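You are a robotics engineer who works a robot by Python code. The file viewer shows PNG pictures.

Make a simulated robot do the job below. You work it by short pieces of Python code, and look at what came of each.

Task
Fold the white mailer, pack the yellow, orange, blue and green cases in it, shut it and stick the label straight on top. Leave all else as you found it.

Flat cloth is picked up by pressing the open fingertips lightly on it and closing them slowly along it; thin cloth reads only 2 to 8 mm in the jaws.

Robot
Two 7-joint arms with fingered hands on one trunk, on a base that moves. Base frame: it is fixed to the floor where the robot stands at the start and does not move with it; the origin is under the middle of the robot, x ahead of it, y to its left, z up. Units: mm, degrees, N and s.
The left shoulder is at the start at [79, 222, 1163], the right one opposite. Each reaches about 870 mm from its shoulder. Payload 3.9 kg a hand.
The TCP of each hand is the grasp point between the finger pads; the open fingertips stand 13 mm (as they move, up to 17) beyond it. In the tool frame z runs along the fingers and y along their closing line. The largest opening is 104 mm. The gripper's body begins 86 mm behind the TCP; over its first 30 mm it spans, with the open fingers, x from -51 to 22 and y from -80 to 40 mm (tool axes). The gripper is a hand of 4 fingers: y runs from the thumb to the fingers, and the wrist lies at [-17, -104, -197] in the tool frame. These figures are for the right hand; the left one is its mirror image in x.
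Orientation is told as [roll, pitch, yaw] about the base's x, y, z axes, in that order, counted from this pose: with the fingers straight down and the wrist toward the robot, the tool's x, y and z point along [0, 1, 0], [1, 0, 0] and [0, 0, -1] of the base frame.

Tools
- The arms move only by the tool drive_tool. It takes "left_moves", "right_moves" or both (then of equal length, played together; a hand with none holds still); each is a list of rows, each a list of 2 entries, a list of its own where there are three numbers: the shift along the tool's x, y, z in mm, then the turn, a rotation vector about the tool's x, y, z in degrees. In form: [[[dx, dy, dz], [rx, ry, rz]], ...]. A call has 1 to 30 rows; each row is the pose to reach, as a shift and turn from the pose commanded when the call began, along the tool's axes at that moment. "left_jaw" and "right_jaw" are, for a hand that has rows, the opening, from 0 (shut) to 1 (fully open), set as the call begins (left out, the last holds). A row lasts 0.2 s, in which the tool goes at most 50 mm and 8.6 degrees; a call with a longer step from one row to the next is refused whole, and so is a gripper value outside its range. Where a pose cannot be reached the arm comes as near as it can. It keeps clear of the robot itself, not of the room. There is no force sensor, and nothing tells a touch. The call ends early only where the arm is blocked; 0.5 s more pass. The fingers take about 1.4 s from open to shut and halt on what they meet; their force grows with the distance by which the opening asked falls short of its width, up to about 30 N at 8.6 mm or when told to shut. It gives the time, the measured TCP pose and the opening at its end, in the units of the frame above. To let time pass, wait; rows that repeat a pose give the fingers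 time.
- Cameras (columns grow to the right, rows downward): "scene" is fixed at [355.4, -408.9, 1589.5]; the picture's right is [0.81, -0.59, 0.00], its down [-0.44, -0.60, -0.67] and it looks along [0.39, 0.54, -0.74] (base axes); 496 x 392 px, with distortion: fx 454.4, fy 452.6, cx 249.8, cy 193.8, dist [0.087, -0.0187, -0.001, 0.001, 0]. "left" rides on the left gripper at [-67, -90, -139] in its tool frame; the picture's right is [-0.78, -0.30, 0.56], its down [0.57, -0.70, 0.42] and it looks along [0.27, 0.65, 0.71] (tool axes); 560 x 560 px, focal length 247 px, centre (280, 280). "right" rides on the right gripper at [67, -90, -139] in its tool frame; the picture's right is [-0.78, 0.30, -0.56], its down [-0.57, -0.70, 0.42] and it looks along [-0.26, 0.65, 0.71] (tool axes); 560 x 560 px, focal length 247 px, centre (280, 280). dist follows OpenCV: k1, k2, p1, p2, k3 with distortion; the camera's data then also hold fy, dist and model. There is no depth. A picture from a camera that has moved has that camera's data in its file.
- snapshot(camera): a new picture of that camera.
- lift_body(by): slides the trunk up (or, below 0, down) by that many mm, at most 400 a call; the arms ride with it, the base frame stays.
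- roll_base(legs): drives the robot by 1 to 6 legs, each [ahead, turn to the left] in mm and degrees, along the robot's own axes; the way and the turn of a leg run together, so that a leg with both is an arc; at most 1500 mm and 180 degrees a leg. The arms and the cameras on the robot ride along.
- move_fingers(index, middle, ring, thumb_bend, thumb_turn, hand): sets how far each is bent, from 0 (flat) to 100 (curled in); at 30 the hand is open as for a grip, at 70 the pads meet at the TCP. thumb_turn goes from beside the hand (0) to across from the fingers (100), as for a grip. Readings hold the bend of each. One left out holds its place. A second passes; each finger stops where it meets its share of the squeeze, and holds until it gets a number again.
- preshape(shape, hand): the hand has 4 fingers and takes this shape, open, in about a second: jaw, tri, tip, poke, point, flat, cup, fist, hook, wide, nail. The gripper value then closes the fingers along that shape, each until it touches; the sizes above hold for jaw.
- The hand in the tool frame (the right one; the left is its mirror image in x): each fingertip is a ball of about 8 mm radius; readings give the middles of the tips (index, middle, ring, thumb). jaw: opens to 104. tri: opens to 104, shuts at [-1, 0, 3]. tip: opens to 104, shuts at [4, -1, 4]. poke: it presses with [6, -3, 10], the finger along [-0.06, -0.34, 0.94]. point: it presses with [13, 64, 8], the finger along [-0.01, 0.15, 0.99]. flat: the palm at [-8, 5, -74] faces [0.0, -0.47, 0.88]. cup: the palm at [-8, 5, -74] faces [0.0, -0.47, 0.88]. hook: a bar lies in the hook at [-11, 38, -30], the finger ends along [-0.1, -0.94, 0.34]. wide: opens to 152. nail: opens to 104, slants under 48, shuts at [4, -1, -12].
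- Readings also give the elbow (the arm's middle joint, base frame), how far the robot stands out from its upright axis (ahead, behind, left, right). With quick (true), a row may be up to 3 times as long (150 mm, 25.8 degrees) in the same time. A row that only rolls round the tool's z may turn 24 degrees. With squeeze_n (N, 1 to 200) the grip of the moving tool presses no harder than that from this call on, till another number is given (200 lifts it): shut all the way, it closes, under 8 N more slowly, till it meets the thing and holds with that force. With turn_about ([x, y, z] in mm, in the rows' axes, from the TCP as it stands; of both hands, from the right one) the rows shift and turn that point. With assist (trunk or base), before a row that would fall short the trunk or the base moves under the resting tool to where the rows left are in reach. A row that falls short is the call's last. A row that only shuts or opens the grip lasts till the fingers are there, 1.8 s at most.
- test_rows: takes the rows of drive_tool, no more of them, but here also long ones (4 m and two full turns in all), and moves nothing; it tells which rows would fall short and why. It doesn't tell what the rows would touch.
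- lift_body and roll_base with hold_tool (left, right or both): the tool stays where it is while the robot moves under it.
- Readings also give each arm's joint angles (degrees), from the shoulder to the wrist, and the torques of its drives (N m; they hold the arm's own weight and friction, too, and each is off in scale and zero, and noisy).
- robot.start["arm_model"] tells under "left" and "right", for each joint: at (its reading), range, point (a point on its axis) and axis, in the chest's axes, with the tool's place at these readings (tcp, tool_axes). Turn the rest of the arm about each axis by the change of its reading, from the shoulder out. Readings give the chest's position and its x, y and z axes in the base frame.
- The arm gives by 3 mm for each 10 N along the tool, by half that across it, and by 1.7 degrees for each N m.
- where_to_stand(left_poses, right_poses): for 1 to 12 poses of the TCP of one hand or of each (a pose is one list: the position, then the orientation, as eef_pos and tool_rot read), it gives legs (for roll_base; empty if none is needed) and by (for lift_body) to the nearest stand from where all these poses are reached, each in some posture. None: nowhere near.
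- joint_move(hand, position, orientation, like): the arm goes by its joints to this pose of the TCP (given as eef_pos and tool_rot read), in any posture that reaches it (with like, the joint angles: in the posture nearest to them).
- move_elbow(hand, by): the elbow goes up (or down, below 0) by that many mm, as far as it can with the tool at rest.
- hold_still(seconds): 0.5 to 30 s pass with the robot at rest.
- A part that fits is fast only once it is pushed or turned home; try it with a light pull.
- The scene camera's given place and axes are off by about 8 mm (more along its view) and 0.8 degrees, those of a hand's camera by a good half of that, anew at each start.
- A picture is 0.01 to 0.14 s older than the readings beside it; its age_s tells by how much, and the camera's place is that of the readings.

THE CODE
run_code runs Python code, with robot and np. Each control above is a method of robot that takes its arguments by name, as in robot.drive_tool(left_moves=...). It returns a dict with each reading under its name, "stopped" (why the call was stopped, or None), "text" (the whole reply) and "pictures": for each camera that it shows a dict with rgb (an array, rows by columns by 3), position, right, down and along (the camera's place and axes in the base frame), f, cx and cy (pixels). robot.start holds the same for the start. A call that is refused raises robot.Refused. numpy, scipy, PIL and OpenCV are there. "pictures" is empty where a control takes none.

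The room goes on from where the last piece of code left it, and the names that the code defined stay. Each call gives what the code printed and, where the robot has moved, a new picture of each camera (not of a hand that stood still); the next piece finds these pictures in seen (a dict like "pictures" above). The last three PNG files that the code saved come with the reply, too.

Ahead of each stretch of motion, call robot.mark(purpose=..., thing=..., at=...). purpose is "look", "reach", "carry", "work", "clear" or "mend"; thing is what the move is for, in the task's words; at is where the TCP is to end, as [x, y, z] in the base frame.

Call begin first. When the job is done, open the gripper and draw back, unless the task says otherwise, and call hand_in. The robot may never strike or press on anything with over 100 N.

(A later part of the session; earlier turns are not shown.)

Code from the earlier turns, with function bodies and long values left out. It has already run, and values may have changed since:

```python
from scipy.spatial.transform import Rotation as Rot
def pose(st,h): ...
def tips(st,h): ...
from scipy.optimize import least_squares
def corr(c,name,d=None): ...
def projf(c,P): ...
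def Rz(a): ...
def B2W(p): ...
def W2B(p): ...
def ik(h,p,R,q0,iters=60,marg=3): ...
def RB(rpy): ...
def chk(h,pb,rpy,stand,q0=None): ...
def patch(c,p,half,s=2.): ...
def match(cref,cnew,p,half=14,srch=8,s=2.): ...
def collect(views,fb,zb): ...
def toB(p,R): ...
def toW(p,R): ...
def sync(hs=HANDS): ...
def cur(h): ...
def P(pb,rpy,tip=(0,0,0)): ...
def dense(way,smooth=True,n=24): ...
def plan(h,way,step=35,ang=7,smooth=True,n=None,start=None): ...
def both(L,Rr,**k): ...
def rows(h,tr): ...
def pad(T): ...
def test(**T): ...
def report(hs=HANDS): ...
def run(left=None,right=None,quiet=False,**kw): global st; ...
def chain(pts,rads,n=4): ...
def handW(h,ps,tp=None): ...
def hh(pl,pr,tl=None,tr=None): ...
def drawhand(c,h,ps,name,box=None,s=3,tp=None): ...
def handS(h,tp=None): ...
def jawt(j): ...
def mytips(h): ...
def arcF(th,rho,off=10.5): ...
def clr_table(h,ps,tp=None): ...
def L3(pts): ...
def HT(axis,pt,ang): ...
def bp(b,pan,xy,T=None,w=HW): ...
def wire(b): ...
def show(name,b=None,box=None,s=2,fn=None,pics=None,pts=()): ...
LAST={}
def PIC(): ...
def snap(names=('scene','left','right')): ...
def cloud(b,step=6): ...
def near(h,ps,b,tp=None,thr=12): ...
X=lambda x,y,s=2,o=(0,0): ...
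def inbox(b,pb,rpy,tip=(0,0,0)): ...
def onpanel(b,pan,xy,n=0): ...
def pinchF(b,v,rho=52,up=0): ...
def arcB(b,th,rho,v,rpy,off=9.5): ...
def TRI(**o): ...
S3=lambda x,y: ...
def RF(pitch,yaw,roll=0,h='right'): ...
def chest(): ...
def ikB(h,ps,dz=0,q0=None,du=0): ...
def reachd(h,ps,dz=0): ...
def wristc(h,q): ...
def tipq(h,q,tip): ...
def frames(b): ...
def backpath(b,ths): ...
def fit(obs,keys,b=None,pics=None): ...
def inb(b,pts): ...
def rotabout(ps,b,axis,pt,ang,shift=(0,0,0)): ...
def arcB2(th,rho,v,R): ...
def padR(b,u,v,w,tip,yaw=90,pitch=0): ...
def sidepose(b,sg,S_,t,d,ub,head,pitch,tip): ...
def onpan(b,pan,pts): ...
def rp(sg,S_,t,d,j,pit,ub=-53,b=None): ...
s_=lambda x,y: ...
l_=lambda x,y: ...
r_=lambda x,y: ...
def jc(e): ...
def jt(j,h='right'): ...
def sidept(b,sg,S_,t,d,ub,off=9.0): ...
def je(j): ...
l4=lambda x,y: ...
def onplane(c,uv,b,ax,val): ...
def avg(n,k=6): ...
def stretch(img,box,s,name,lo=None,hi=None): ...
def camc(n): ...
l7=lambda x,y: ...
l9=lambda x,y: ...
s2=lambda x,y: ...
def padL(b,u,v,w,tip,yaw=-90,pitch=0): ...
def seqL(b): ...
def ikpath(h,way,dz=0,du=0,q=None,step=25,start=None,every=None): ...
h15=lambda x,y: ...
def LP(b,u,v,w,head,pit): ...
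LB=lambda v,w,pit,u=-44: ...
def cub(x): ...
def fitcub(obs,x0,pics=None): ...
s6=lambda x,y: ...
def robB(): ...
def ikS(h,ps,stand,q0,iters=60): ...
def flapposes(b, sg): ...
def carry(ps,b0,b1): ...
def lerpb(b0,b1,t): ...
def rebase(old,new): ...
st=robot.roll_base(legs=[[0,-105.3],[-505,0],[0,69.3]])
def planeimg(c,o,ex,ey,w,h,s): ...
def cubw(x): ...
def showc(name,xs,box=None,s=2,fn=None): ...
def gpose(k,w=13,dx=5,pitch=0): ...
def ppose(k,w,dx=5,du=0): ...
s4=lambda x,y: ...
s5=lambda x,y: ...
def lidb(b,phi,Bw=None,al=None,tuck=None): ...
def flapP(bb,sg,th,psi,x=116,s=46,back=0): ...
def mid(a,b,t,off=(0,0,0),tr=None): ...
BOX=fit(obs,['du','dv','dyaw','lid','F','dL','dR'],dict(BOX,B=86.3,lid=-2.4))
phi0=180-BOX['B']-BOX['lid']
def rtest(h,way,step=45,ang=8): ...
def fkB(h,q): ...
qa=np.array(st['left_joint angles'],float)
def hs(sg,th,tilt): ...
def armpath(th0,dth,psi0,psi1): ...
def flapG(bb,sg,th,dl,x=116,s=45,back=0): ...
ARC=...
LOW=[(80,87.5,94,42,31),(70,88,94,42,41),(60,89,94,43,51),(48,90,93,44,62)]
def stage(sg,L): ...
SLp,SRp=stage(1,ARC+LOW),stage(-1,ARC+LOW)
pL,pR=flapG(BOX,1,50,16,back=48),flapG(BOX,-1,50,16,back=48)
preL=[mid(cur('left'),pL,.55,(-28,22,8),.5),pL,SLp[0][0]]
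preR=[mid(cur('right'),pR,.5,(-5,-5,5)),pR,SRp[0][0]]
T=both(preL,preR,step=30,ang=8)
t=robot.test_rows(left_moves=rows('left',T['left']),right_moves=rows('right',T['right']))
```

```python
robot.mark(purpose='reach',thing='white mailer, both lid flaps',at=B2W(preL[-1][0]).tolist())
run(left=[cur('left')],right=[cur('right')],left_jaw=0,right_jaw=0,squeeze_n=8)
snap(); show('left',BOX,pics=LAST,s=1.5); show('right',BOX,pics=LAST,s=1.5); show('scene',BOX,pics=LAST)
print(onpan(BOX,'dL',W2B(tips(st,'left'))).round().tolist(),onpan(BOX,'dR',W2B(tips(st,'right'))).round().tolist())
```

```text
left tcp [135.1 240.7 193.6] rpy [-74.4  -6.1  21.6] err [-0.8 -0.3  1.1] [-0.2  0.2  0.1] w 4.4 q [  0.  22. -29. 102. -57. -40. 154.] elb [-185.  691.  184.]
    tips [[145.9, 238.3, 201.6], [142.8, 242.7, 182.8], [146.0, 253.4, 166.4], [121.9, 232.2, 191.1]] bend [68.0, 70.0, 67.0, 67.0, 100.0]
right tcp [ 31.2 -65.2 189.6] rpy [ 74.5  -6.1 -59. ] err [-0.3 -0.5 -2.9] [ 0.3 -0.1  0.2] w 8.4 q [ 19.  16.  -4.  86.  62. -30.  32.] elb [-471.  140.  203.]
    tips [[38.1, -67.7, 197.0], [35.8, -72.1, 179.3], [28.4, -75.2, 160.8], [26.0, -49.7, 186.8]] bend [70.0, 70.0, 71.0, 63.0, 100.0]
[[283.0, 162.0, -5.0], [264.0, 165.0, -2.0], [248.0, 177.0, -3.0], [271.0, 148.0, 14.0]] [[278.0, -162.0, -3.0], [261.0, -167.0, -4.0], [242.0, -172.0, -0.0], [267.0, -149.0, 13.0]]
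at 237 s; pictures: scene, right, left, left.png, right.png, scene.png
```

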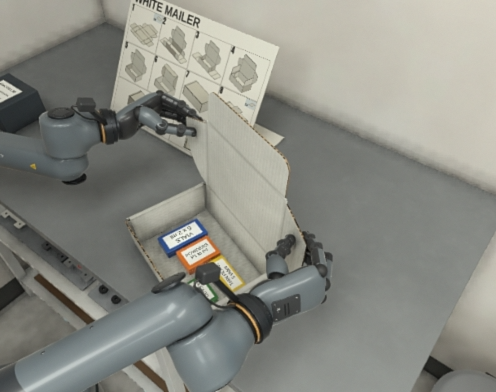

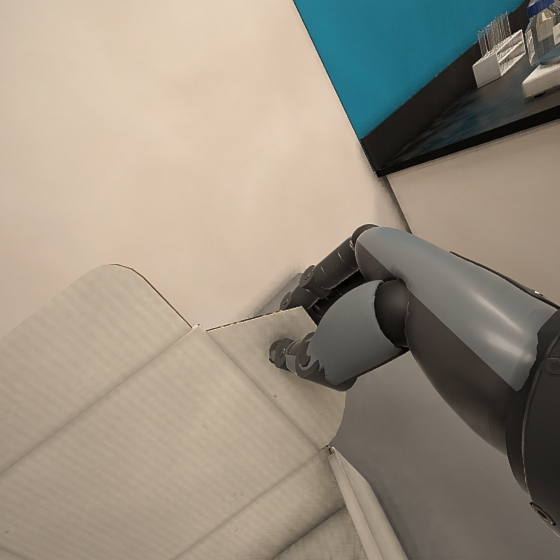

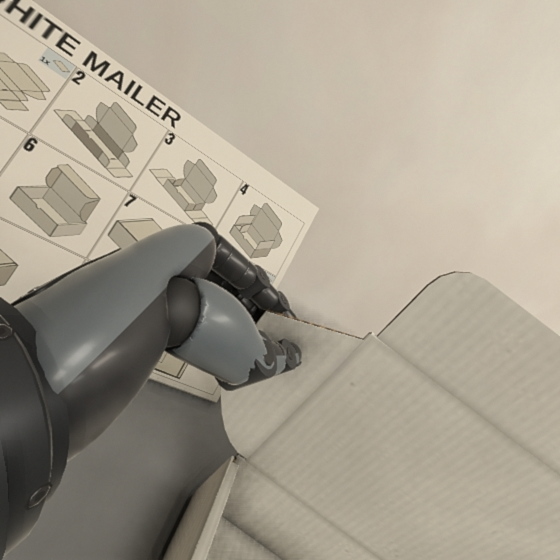

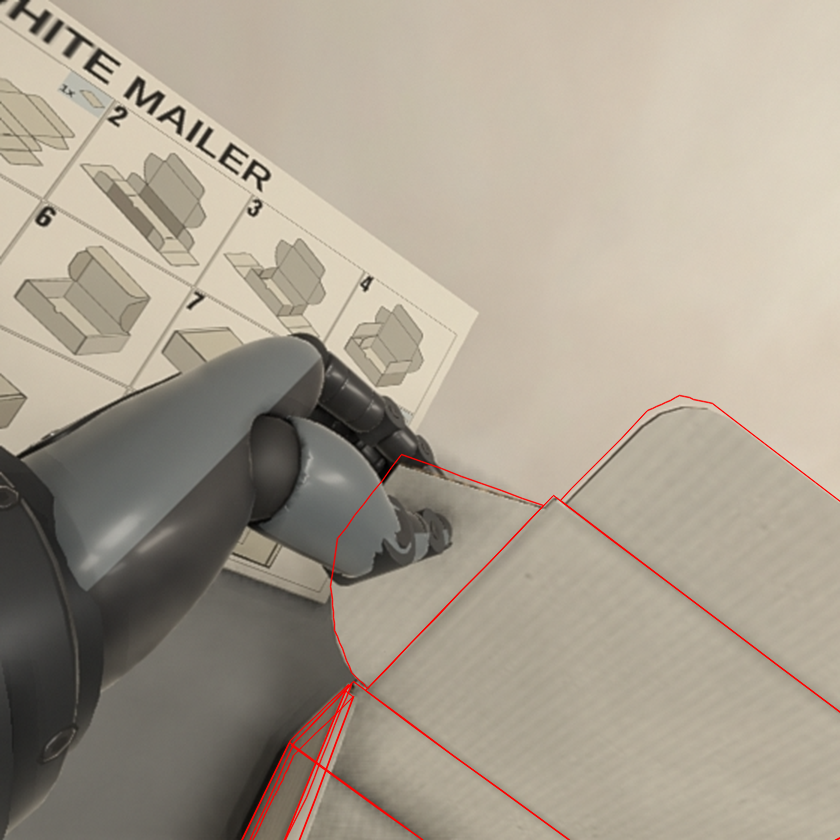

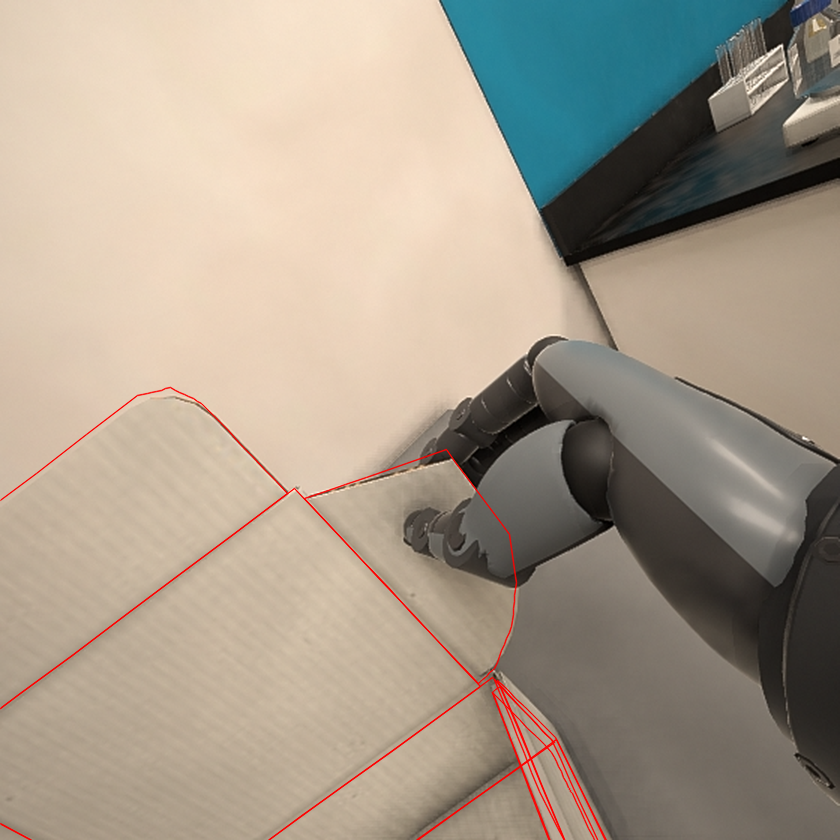

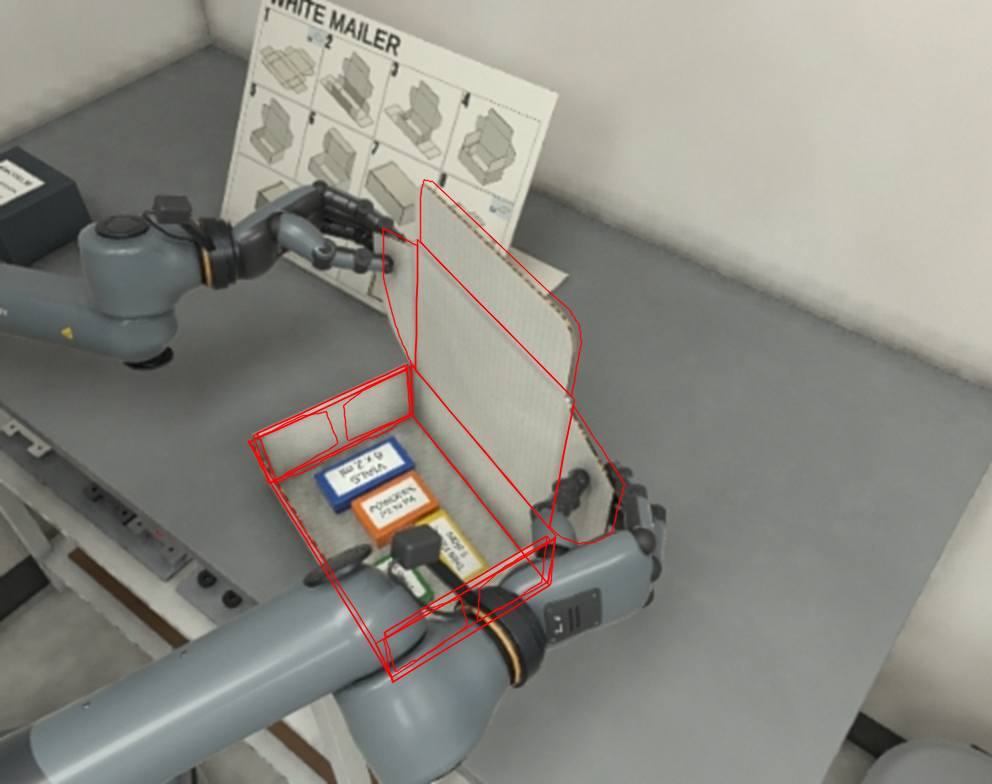

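```python
T=both([w for w,_ in SLp[1:7]],[w for w,_ in SRp[1:7]],step=8,ang=3)
n=len(T['left']); k=n//2; print(n)
robot.mark(purpose='work',thing='white mailer, fold both lid flaps in',at=B2W(T['left'][-1][0]).tolist())
run(left=T['left'][:k],right=T['right'][:k])
al=np.degrees(np.arccos(np.clip((inb(BOX,T['left'][k-1][0]+T['left'][k-1][1][:,2]*3.5)[0][1]-114)/45,-1,1))); print(al)
b_=lidb(BOX,phi0,86.3,al); snap(); show('left',b_,pics=LAST,s=1.5); show('right',b_,pics=LAST,s=1.5); show('scene',b_,pics=LAST)
```

```text
12
left tcp [102.2 241.5 194.6] rpy [-69.4   1.7  33. ] err [ 1.4  3.6 -1.4] [0.4 0.1 0.2] w 2.8 q [ -0.  13. -34. 106. -54. -60. 147.] elb [-216.  655.  170.]
    tips [[110.7, 240.6, 200.4], [107.5, 243.9, 182.6], [104.9, 256.2, 166.0], [94.6, 234.6, 193.2]] bend [71.0, 70.0, 68.0, 67.0, 100.0]
right tcp [  3.2 -42.7 192. ] rpy [ 69.5   1.8 -70.8] err [-2.3 -1.8 -4. ] [-0.2  0.3 -0.4] w 4.8 q [ 11.   5.  -4. 100.  21. -38.  64.] elb [-474.  208.  182.]
    tips [[9.5, -45.0, 197.2], [3.6, -47.8, 181.5], [-5.7, -48.0, 163.9], [1.0, -31.6, 192.3]] bend [71.0, 71.0, 71.0, 66.0, 100.0]
46.13935436299245
at 239 s; pictures: scene, right, left, left.png, right.png, scene.png
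```

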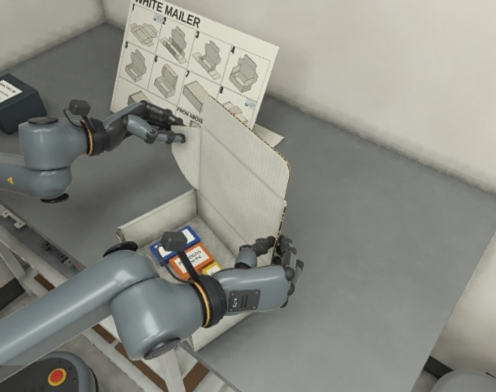

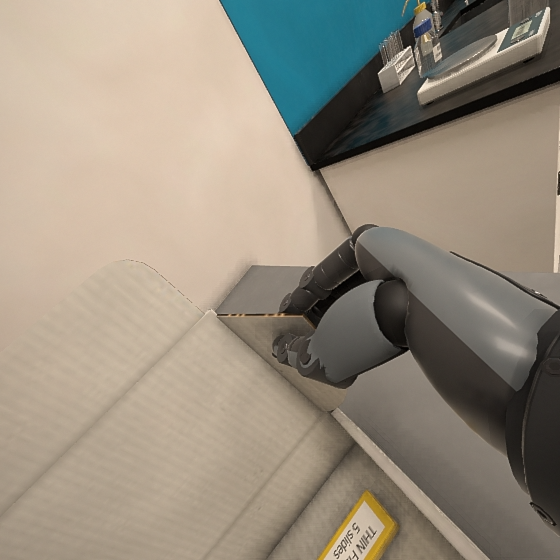

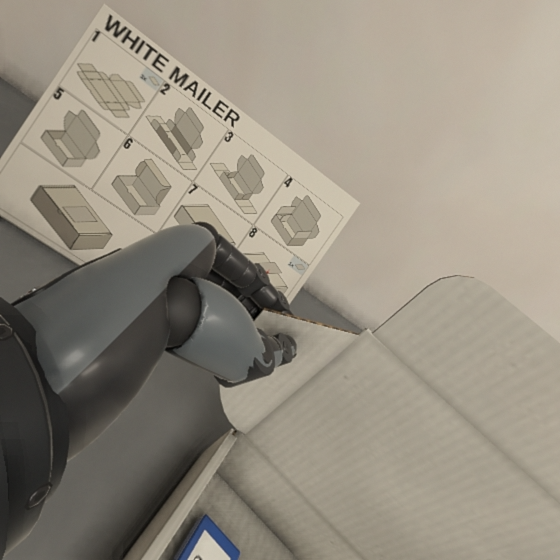

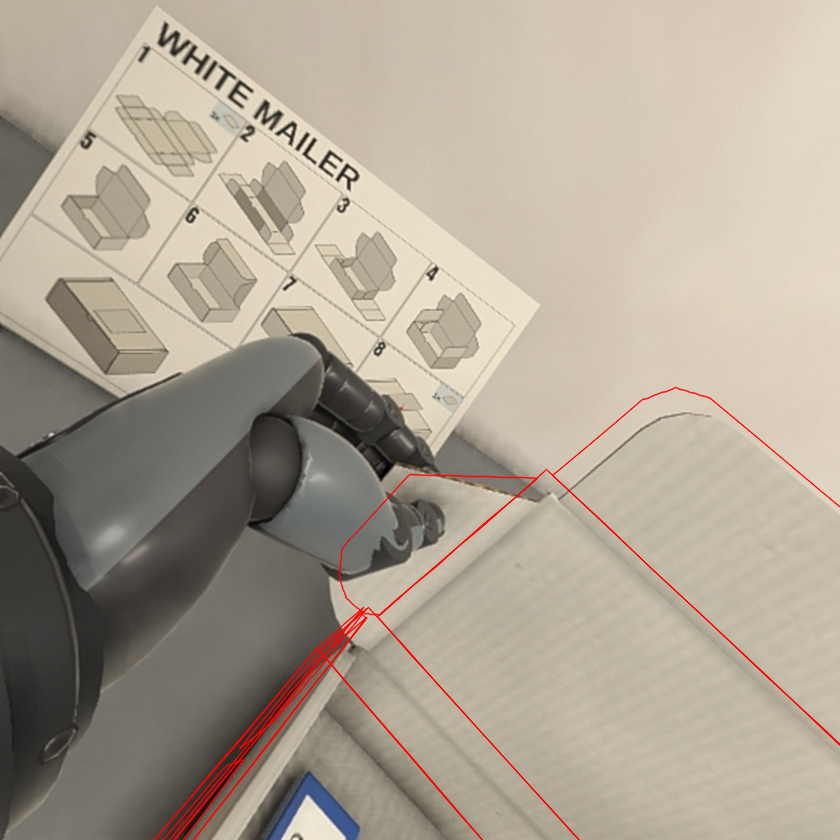

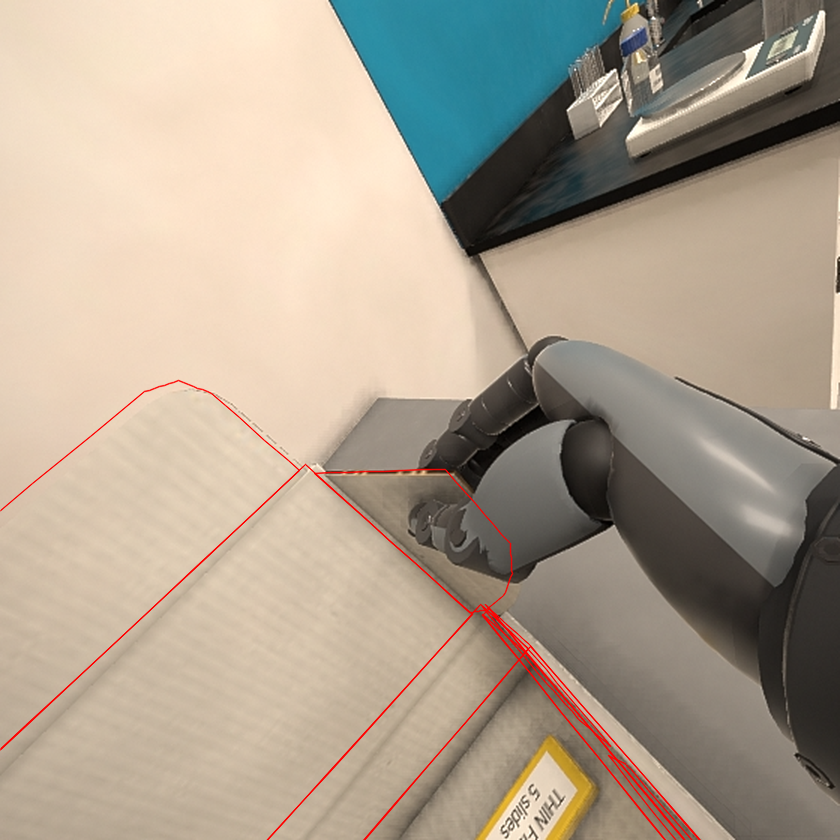

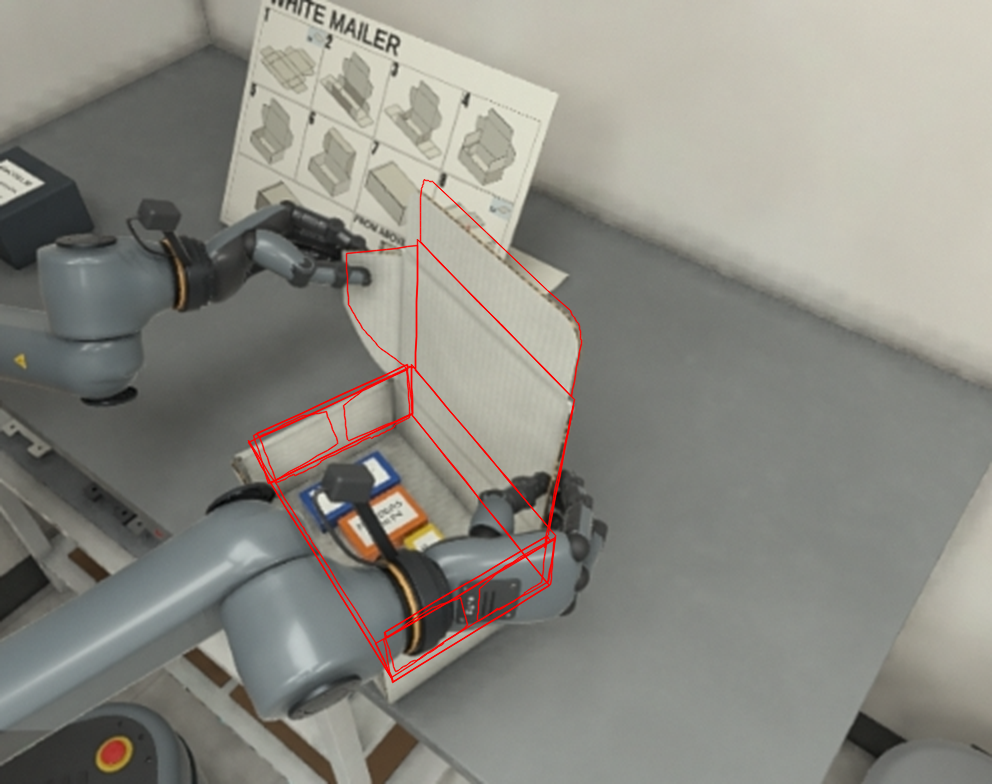

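```python
obs=[('scene','F',(-157,122.7),X(233,459)),('scene','SR',(-82.5,-125.2),X(392,701)),('scene','dL',(286,180),X(346,253)),('scene','lid',(315,-114),X(572,402)),
('left','B',(156.5,122.7),h15(353,648)),('left','lid',(315,114),h15(551,494)),('left','base',(80,118),h15(325,710)),('left','dL',(227,180),h15(329,578)),
('right','lid',(315,-114),h15(316,464)),('right','dR',(286,-180),h15(452,473)),('right','base',(80,-118),h15(530,672)),('right','B',(156.5,-122.7),h15(500,617))]
b=fit(obs,['du','dv','dyaw','lid','dL','dR'],dict(b_,du=-22))
for h,k in (('left','dL'),('right','dR')):
    p,R=toB(*pose(st,h)); print(h,onpan(b,k,W2B(tips(st,h))).round().tolist(),onpan(b,k,p+R[:,2]*3.5).round(1))
show('left',b,pics=LAST,s=1.5); show('right',b,pics=LAST,s=1.5); show('scene',b,pics=LAST)
```

```text
{'du': -28.0, 'dv': 115.2, 'dyaw': -16.5, 'lid': -6.3, 'dL': 43.0, 'dR': 55.2} res [ 2.6  4.3  6.8  3.   3.1  2.4 17.5  0.9  2.3  0.1 11.8  3.4]
left [[281.0, 154.0, -23.0], [263.0, 157.0, -24.0], [245.0, 167.0, -29.0], [271.0, 155.0, -7.0]] [[272.9 154.8 -16.9]]
right [[275.0, -151.0, -8.0], [259.0, -156.0, -11.0], [240.0, -162.0, -10.0], [268.0, -154.0, 6.0]] [[ 267.9 -152.5   -4.9]]
at 239 s; pictures: left.png, right.png, scene.png
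```

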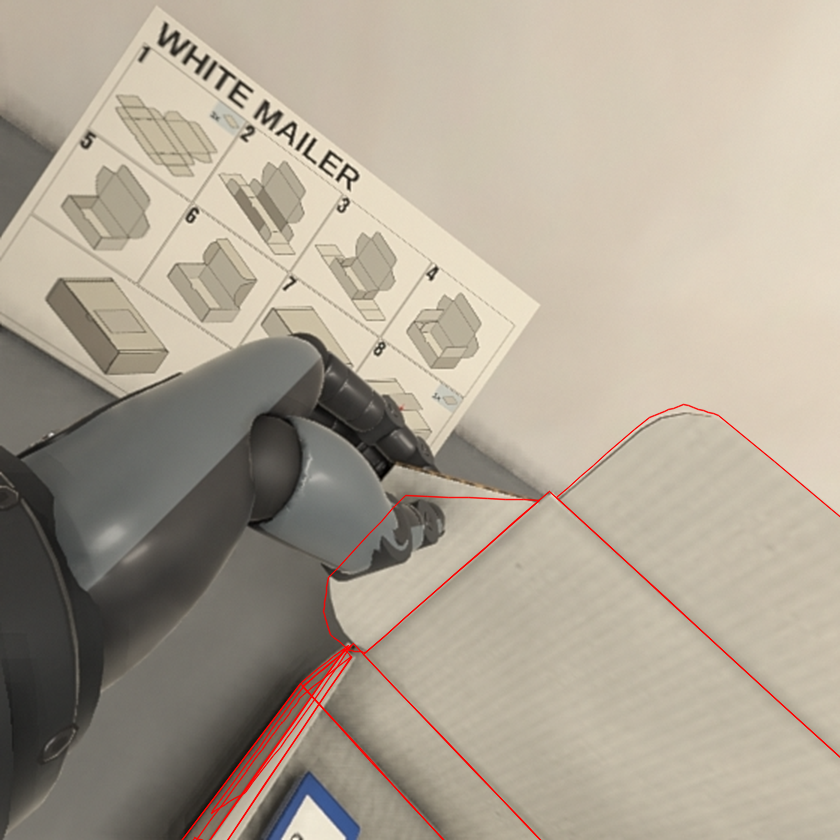

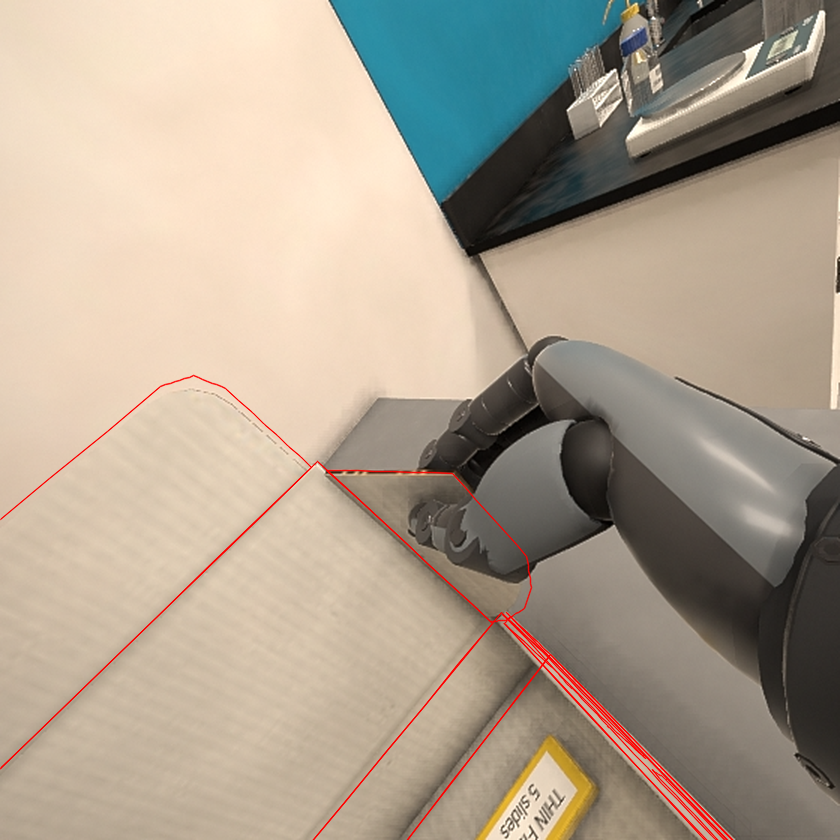

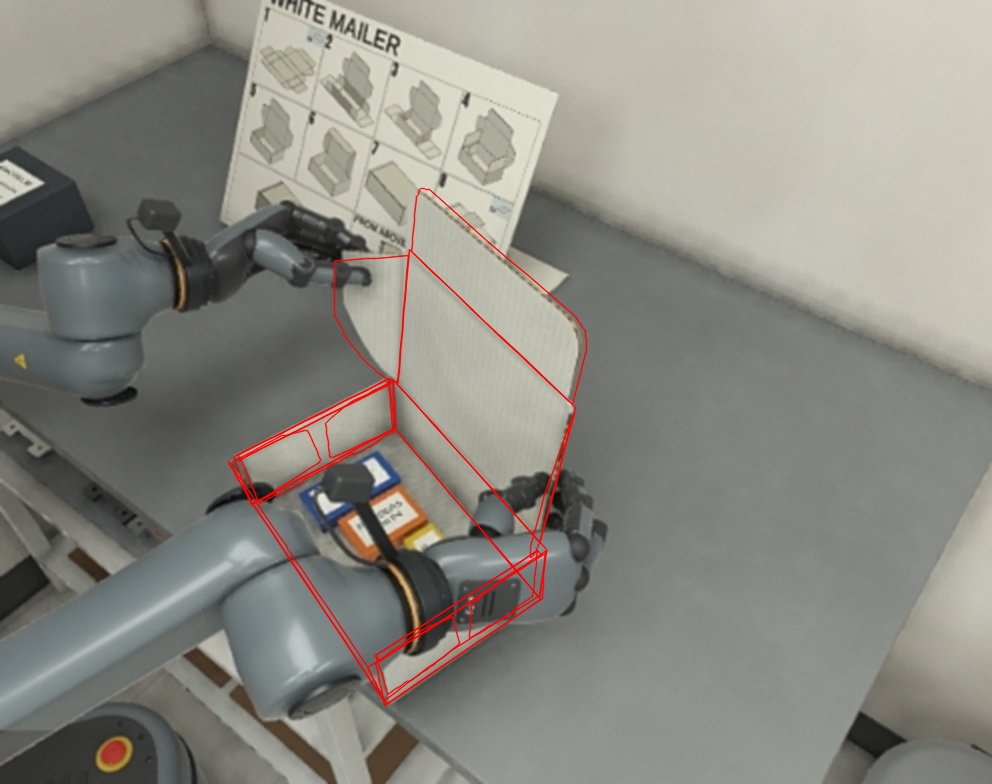

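```python
BA=dict(BOX)
def stageb(sg,L,s=40): return [flapG(lidb(dict(BA,du=du,dv=117,dyaw=-18),ph,Bw,al),sg,th,dl,x=114,s=s) for du,ph,Bw,al,th,dl in L]
ARC2=[(-2,96,86.3,58,38,16),(5,96,86.3,72,39,16),(11,95,86.3,85,41,17),(14,93,86.5,95,43,19)]
T=both(stageb(1,ARC2),stageb(-1,ARC2),step=6,ang=3); print(len(T['left']))
t=robot.test_rows(left_moves=rows('left',T['left']),right_moves=rows('right',T['right'])); print(t['text'][:60])
if 'every row' in t['text']:
    robot.mark(purpose='work',thing='white mailer, fold both lid flaps in',at=B2W(T['left'][-1][0]).tolist())
    run(**T)
    b_=lidb(dict(BA,du=2,dv=117,dyaw=-18),88,86.5,93); snap(); show('left',b_,pics=LAST,s=1.5); show('right',b_,pics=LAST,s=1.5); show('scene',b_,pics=LAST)
```

```text
9
every row is in reach
left fingertips at the last pose, as n
left tcp [ 99.2 217.5 193.3] rpy [-74.   15.1  33. ] err [3.4 8.6 0.3] [ 1.  -0.4  1.6] w 2.2 q [  2.  10. -34. 105. -47. -60. 155.] elb [-212.  638.  169.]
    tips [[109.0, 216.6, 197.1], [104.6, 219.9, 179.6], [96.9, 225.3, 162.2], [92.2, 208.9, 195.8]] bend [70.0, 68.0, 69.0, 68.0, 100.0]
right tcp [ 21.2 -15.6 194.7] rpy [ 73.7  14.5 -69.1] err [ -5.  -10.1   1.7] [-1.7  0.3 -1.7] w 4.9 q [ 13.  13. -12.  99.  24. -40.  85.] elb [-490.  173.  188.]
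    tips [[29.9, -20.1, 197.9], [23.1, -21.4, 180.6], [14.5, -18.0, 164.5], [18.2, 4.1, 199.2]] bend [68.0, 68.0, 70.0, 67.0, 100.0]
at 242 s; pictures: scene, right, left, left.png, right.png, scene.png
```

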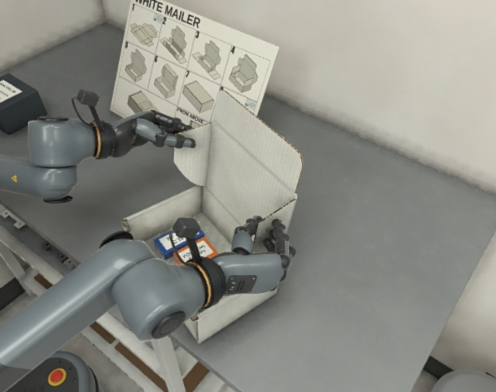

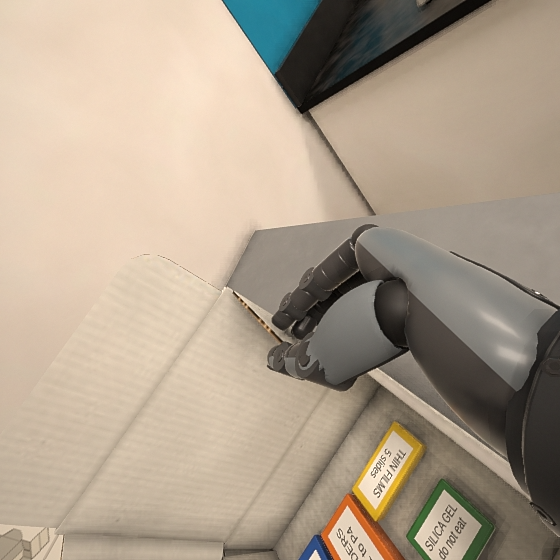

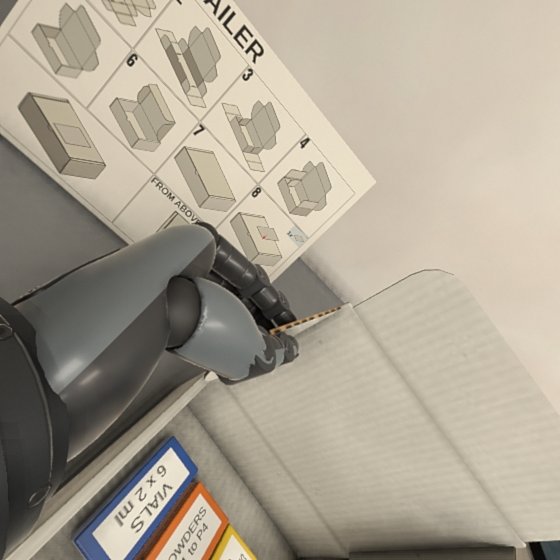

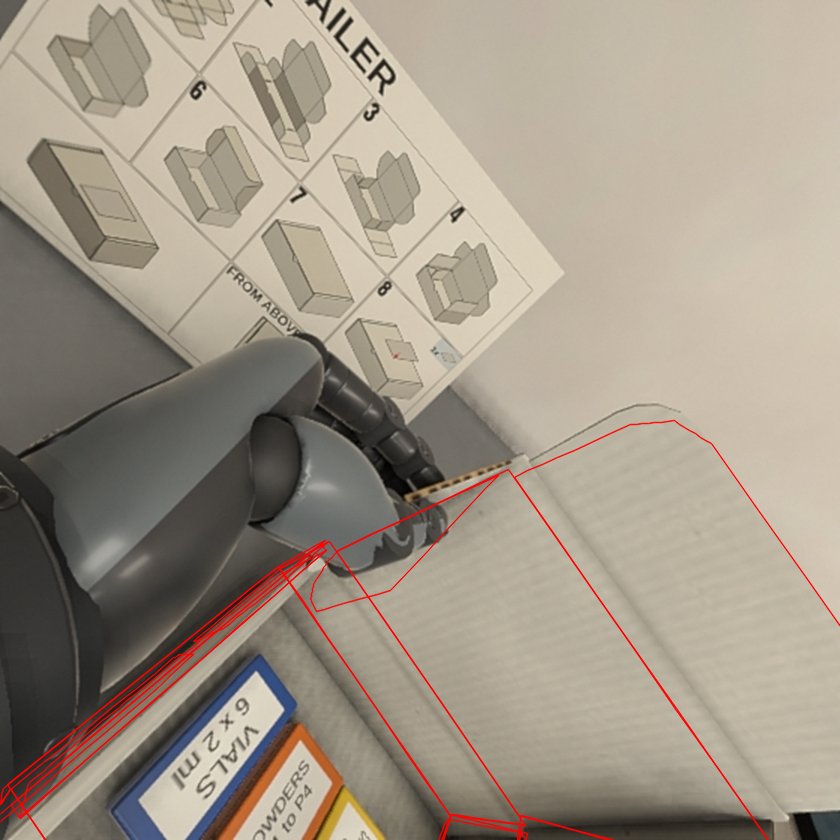

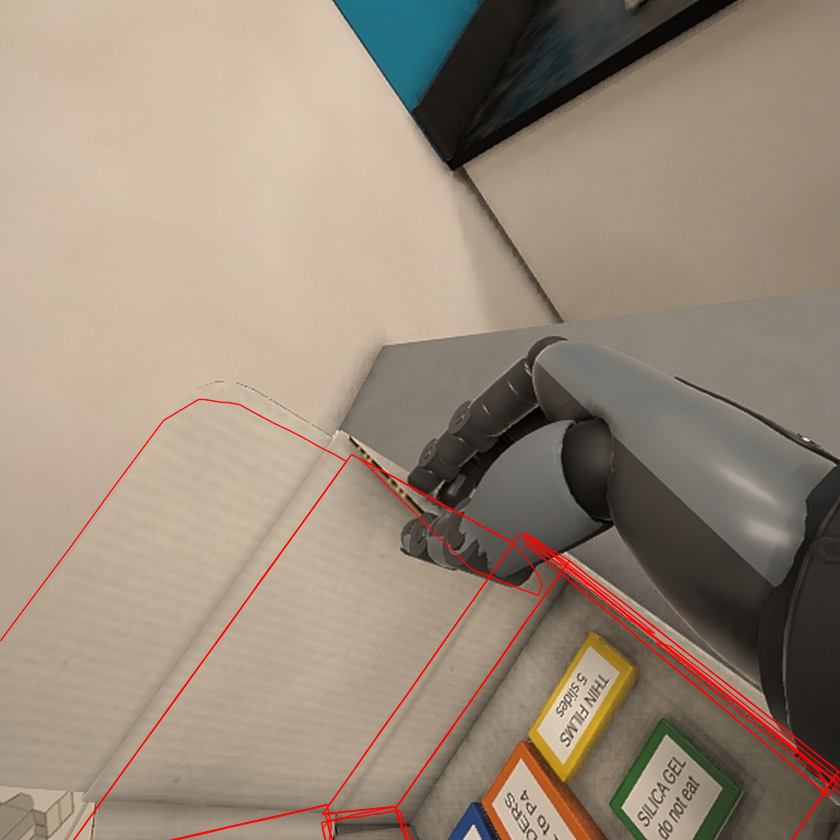

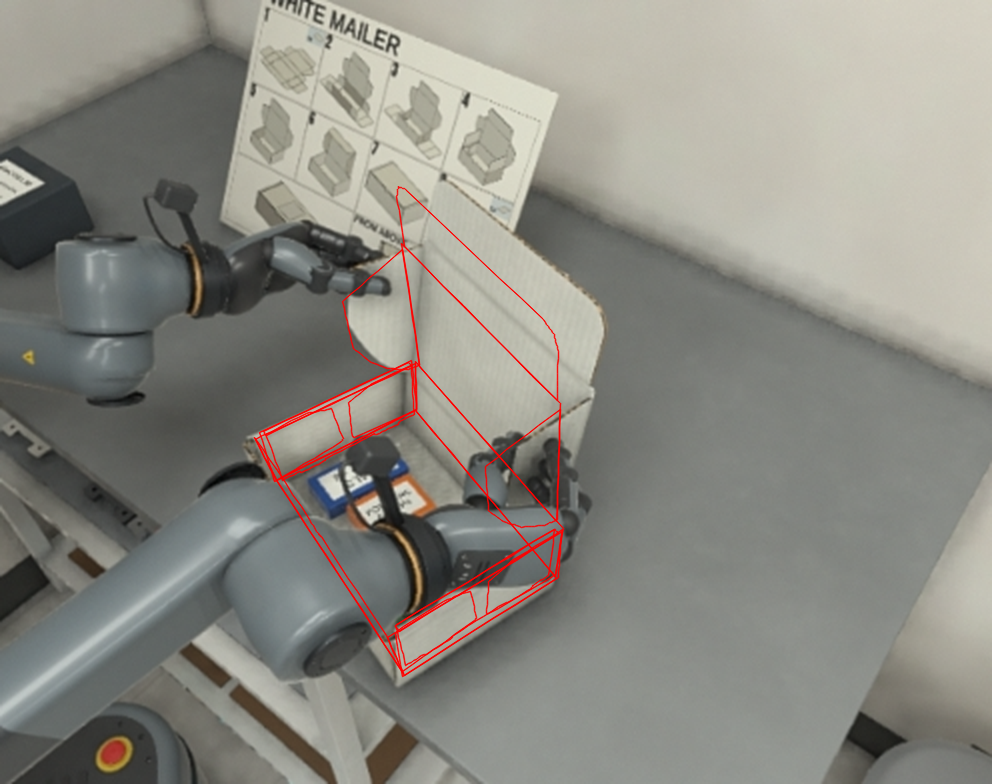

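```python
def fitl(obs,lines,keys,b,pics=None):
    b=dict(b); pics=pics or LAST; C={n:corr(pics[n],n) for n in {o[0] for o in obs+lines}}
    def f(x):
        bb=dict(b); bb.update(zip(keys,x)); T=frames(bb)
        r=[projf(C[n],B2W(bp(bb,pan,xy,T))[None])[0]-np.array(uv) for n,pan,xy,uv in obs]
        for n,pan,a,c,uv in lines:
            p=projf(C[n],B2W(np.array([bp(bb,pan,a,T),bp(bb,pan,c,T)]))); d=p[1]-p[0]; d/=np.linalg.norm(d); e=np.array(uv)-p[0]; r.append(np.array([d[0]*e[1]-d[1]*e[0],0]))
        return np.concatenate(r)
    s=least_squares(f,[b.get(k,0)+1e-3 for k in keys],loss='soft_l1',f_scale=1.5); b.update(zip(keys,map(float,s.x)))
    print({k:round(b[k],1) for k in keys},'phi',round(180-b['B']-b['lid'],1),'res',np.round(np.linalg.norm(s.fun.reshape(-1,2),axis=1),1)); return b
obs=[('scene','lid',(315,114),X(422,243)),('scene','lid',(315,-114),X(593,386)),('scene','F',(-157,122.7),X(244,443)),('scene','SR',(-82.5,-125.2),X(399,688)),('scene','SR',(82.5,-125.2),X(556,586)),
('left','lid',(315,114),h15(524,456)),('left','B',(156.5,122.7),h15(311,563)),('left','lid',(315,-114),h15(785,812)),('right','lid',(315,-114),h15(342,432)),('right','lid',(315,114),h15(88,793))]
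lines=[('left','dL',(308.5,114),(286,180),h15(410,496)),('right','dR',(308.5,-114),(286,-180),h15(420,513)),('scene','dR',(308.5,-114),(286,-180),X(530,432))]
b=fitl(obs,lines,['du','dv','dyaw','lid','dL','dR'],dict(b_,dL=70))
for h,k in (('left','dL'),('right','dR')):
    p,R=toB(*pose(st,h)); print(h,onpan(b,k,W2B(tips(st,h))).round().tolist(),onpan(b,k,p+R[:,2]*3.5).round(1),inb(b,p),inb(b,cur(h)[0]))
show('left',b,pics=LAST,s=1.5); show('right',b,pics=LAST,s=1.5); show('scene',b,pics=LAST)
```

```text
{'du': -12.3, 'dv': 114.2, 'dyaw': -16.5, 'lid': -9.7, 'dL': 68.6, 'dR': 94.6} phi 103.2 res [4.2 3.4 4.2 1.5 1.7 1.2 4.2 4.3 3.6 3.8 0.  0.2 1. ]
left [[275.0, 145.0, -7.0], [256.0, 147.0, -8.0], [237.0, 152.0, -10.0], [270.0, 153.0, 9.0]] [[268.4 149.1  -0.9]] [[ 77.6 130.8 193.3]] [[ 76.8 121.6 193. ]]
right [[273.0, -148.0, -5.0], [255.0, -150.0, -8.0], [237.0, -155.0, -8.0], [271.0, -168.0, 14.0]] [[ 267.8 -154.6   -1.1]] [[  68.9 -114.9  194.7]] [[  70.9 -103.8  193. ]]
at 242 s; pictures: left.png, right.png, scene.png
```

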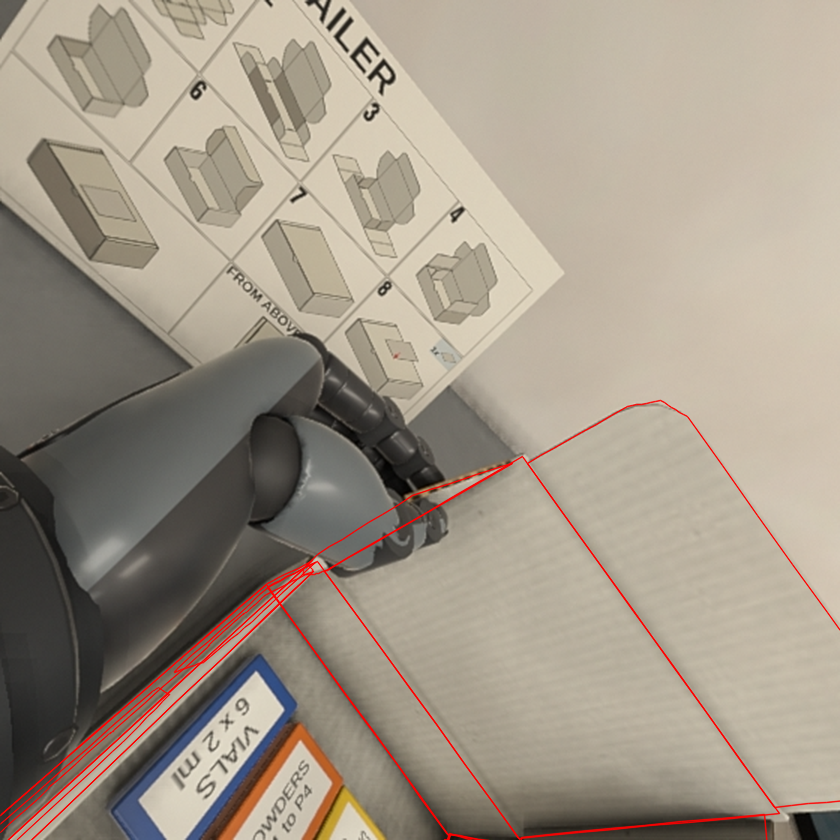

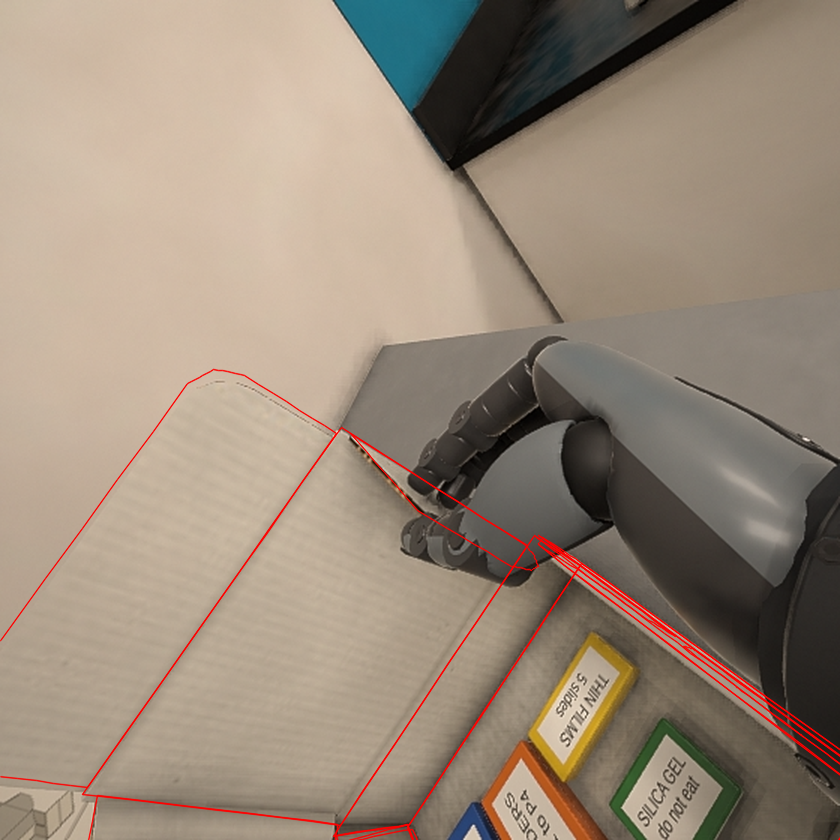

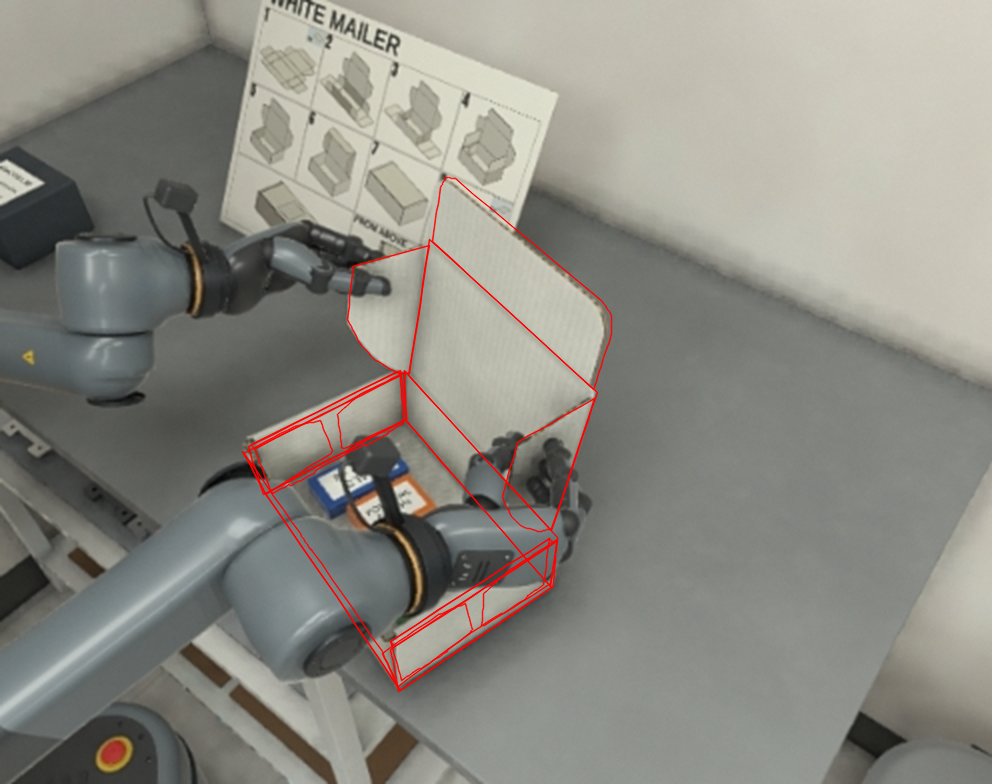

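```python
BA=dict(b)
def flapC(sg,ph,Bw,al,th,dl,du=0,s=37,inw=10,x=112):
    bb=lidb(dict(BA,du=BA['du']+du*np.cos(np.radians(BA['dyaw'])),dv=BA['dv']+du*np.sin(np.radians(BA['dyaw']))),ph,Bw,al)
    p,R=flapG(bb,sg,th,dl,x=x,s=s); return p-sg*inw*frames(bb)['base'][:3,1],R
wl=[flapC(1,97,86.3,84,42,16,2),flapC(1,90,86.5,95,42,22,4)]; wr=[flapC(-1,97,86.3,94,44,16,2,s=40),flapC(-1,90,86.5,94,45,22,4,s=40)]
print([inb(BA,w[0])[0].round().tolist() for w in wl+wr])
T=both(wl,wr,step=6,ang=3); print(len(T['left']))
t=robot.test_rows(left_moves=rows('left',T['left']),right_moves=rows('right',T['right'])); print(t['text'][:60])
if 'every row' in t['text']:
    run(**T)
    b_=lidb(BA,89,86.5,93); snap(); show('left',b_,pics=LAST,s=1.5); show('right',b_,pics=LAST,s=1.5); show('scene',b_,pics=LAST)
```

```text
[[63.0, 110.0, 193.0], [50.0, 103.0, 189.0], [60.0, -103.0, 193.0], [47.0, -103.0, 189.0]]
7
every row is in reach
left fingertips at the last pose, as n
left tcp [ 72.  210.7 193.5] rpy [-74.3  14.3  36.1] err [ 6.8 12.1  4.4] [ 1.1 -1.2  2.3] w 5.9 q [  2.   7. -38. 103. -54. -64. 159.] elb [-226.  624.  171.]
    tips [[86.3, 212.2, 196.1], [84.5, 214.4, 177.5], [71.9, 219.6, 161.7], [62.0, 201.1, 195.8]] bend [67.0, 61.0, 66.0, 65.0, 100.0]
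right tcp [ -0.5  -8.7 191.9] rpy [ 75.1  15.2 -65.6] err [ -4.3 -10.2   2.9] [-1.1 -0.5 -2. ] w 4.4 q [  9.  18. -12. 103.  32. -39.  81.] elb [-515.  166.  193.]
    tips [[10.5, -14.7, 195.3], [6.4, -16.8, 176.7], [-4.8, -11.1, 161.1], [-5.8, 10.4, 193.7]] bend [66.0, 64.0, 68.0, 67.0, 100.0]
at 243 s; pictures: scene, right, left, left.png, right.png, scene.png
```

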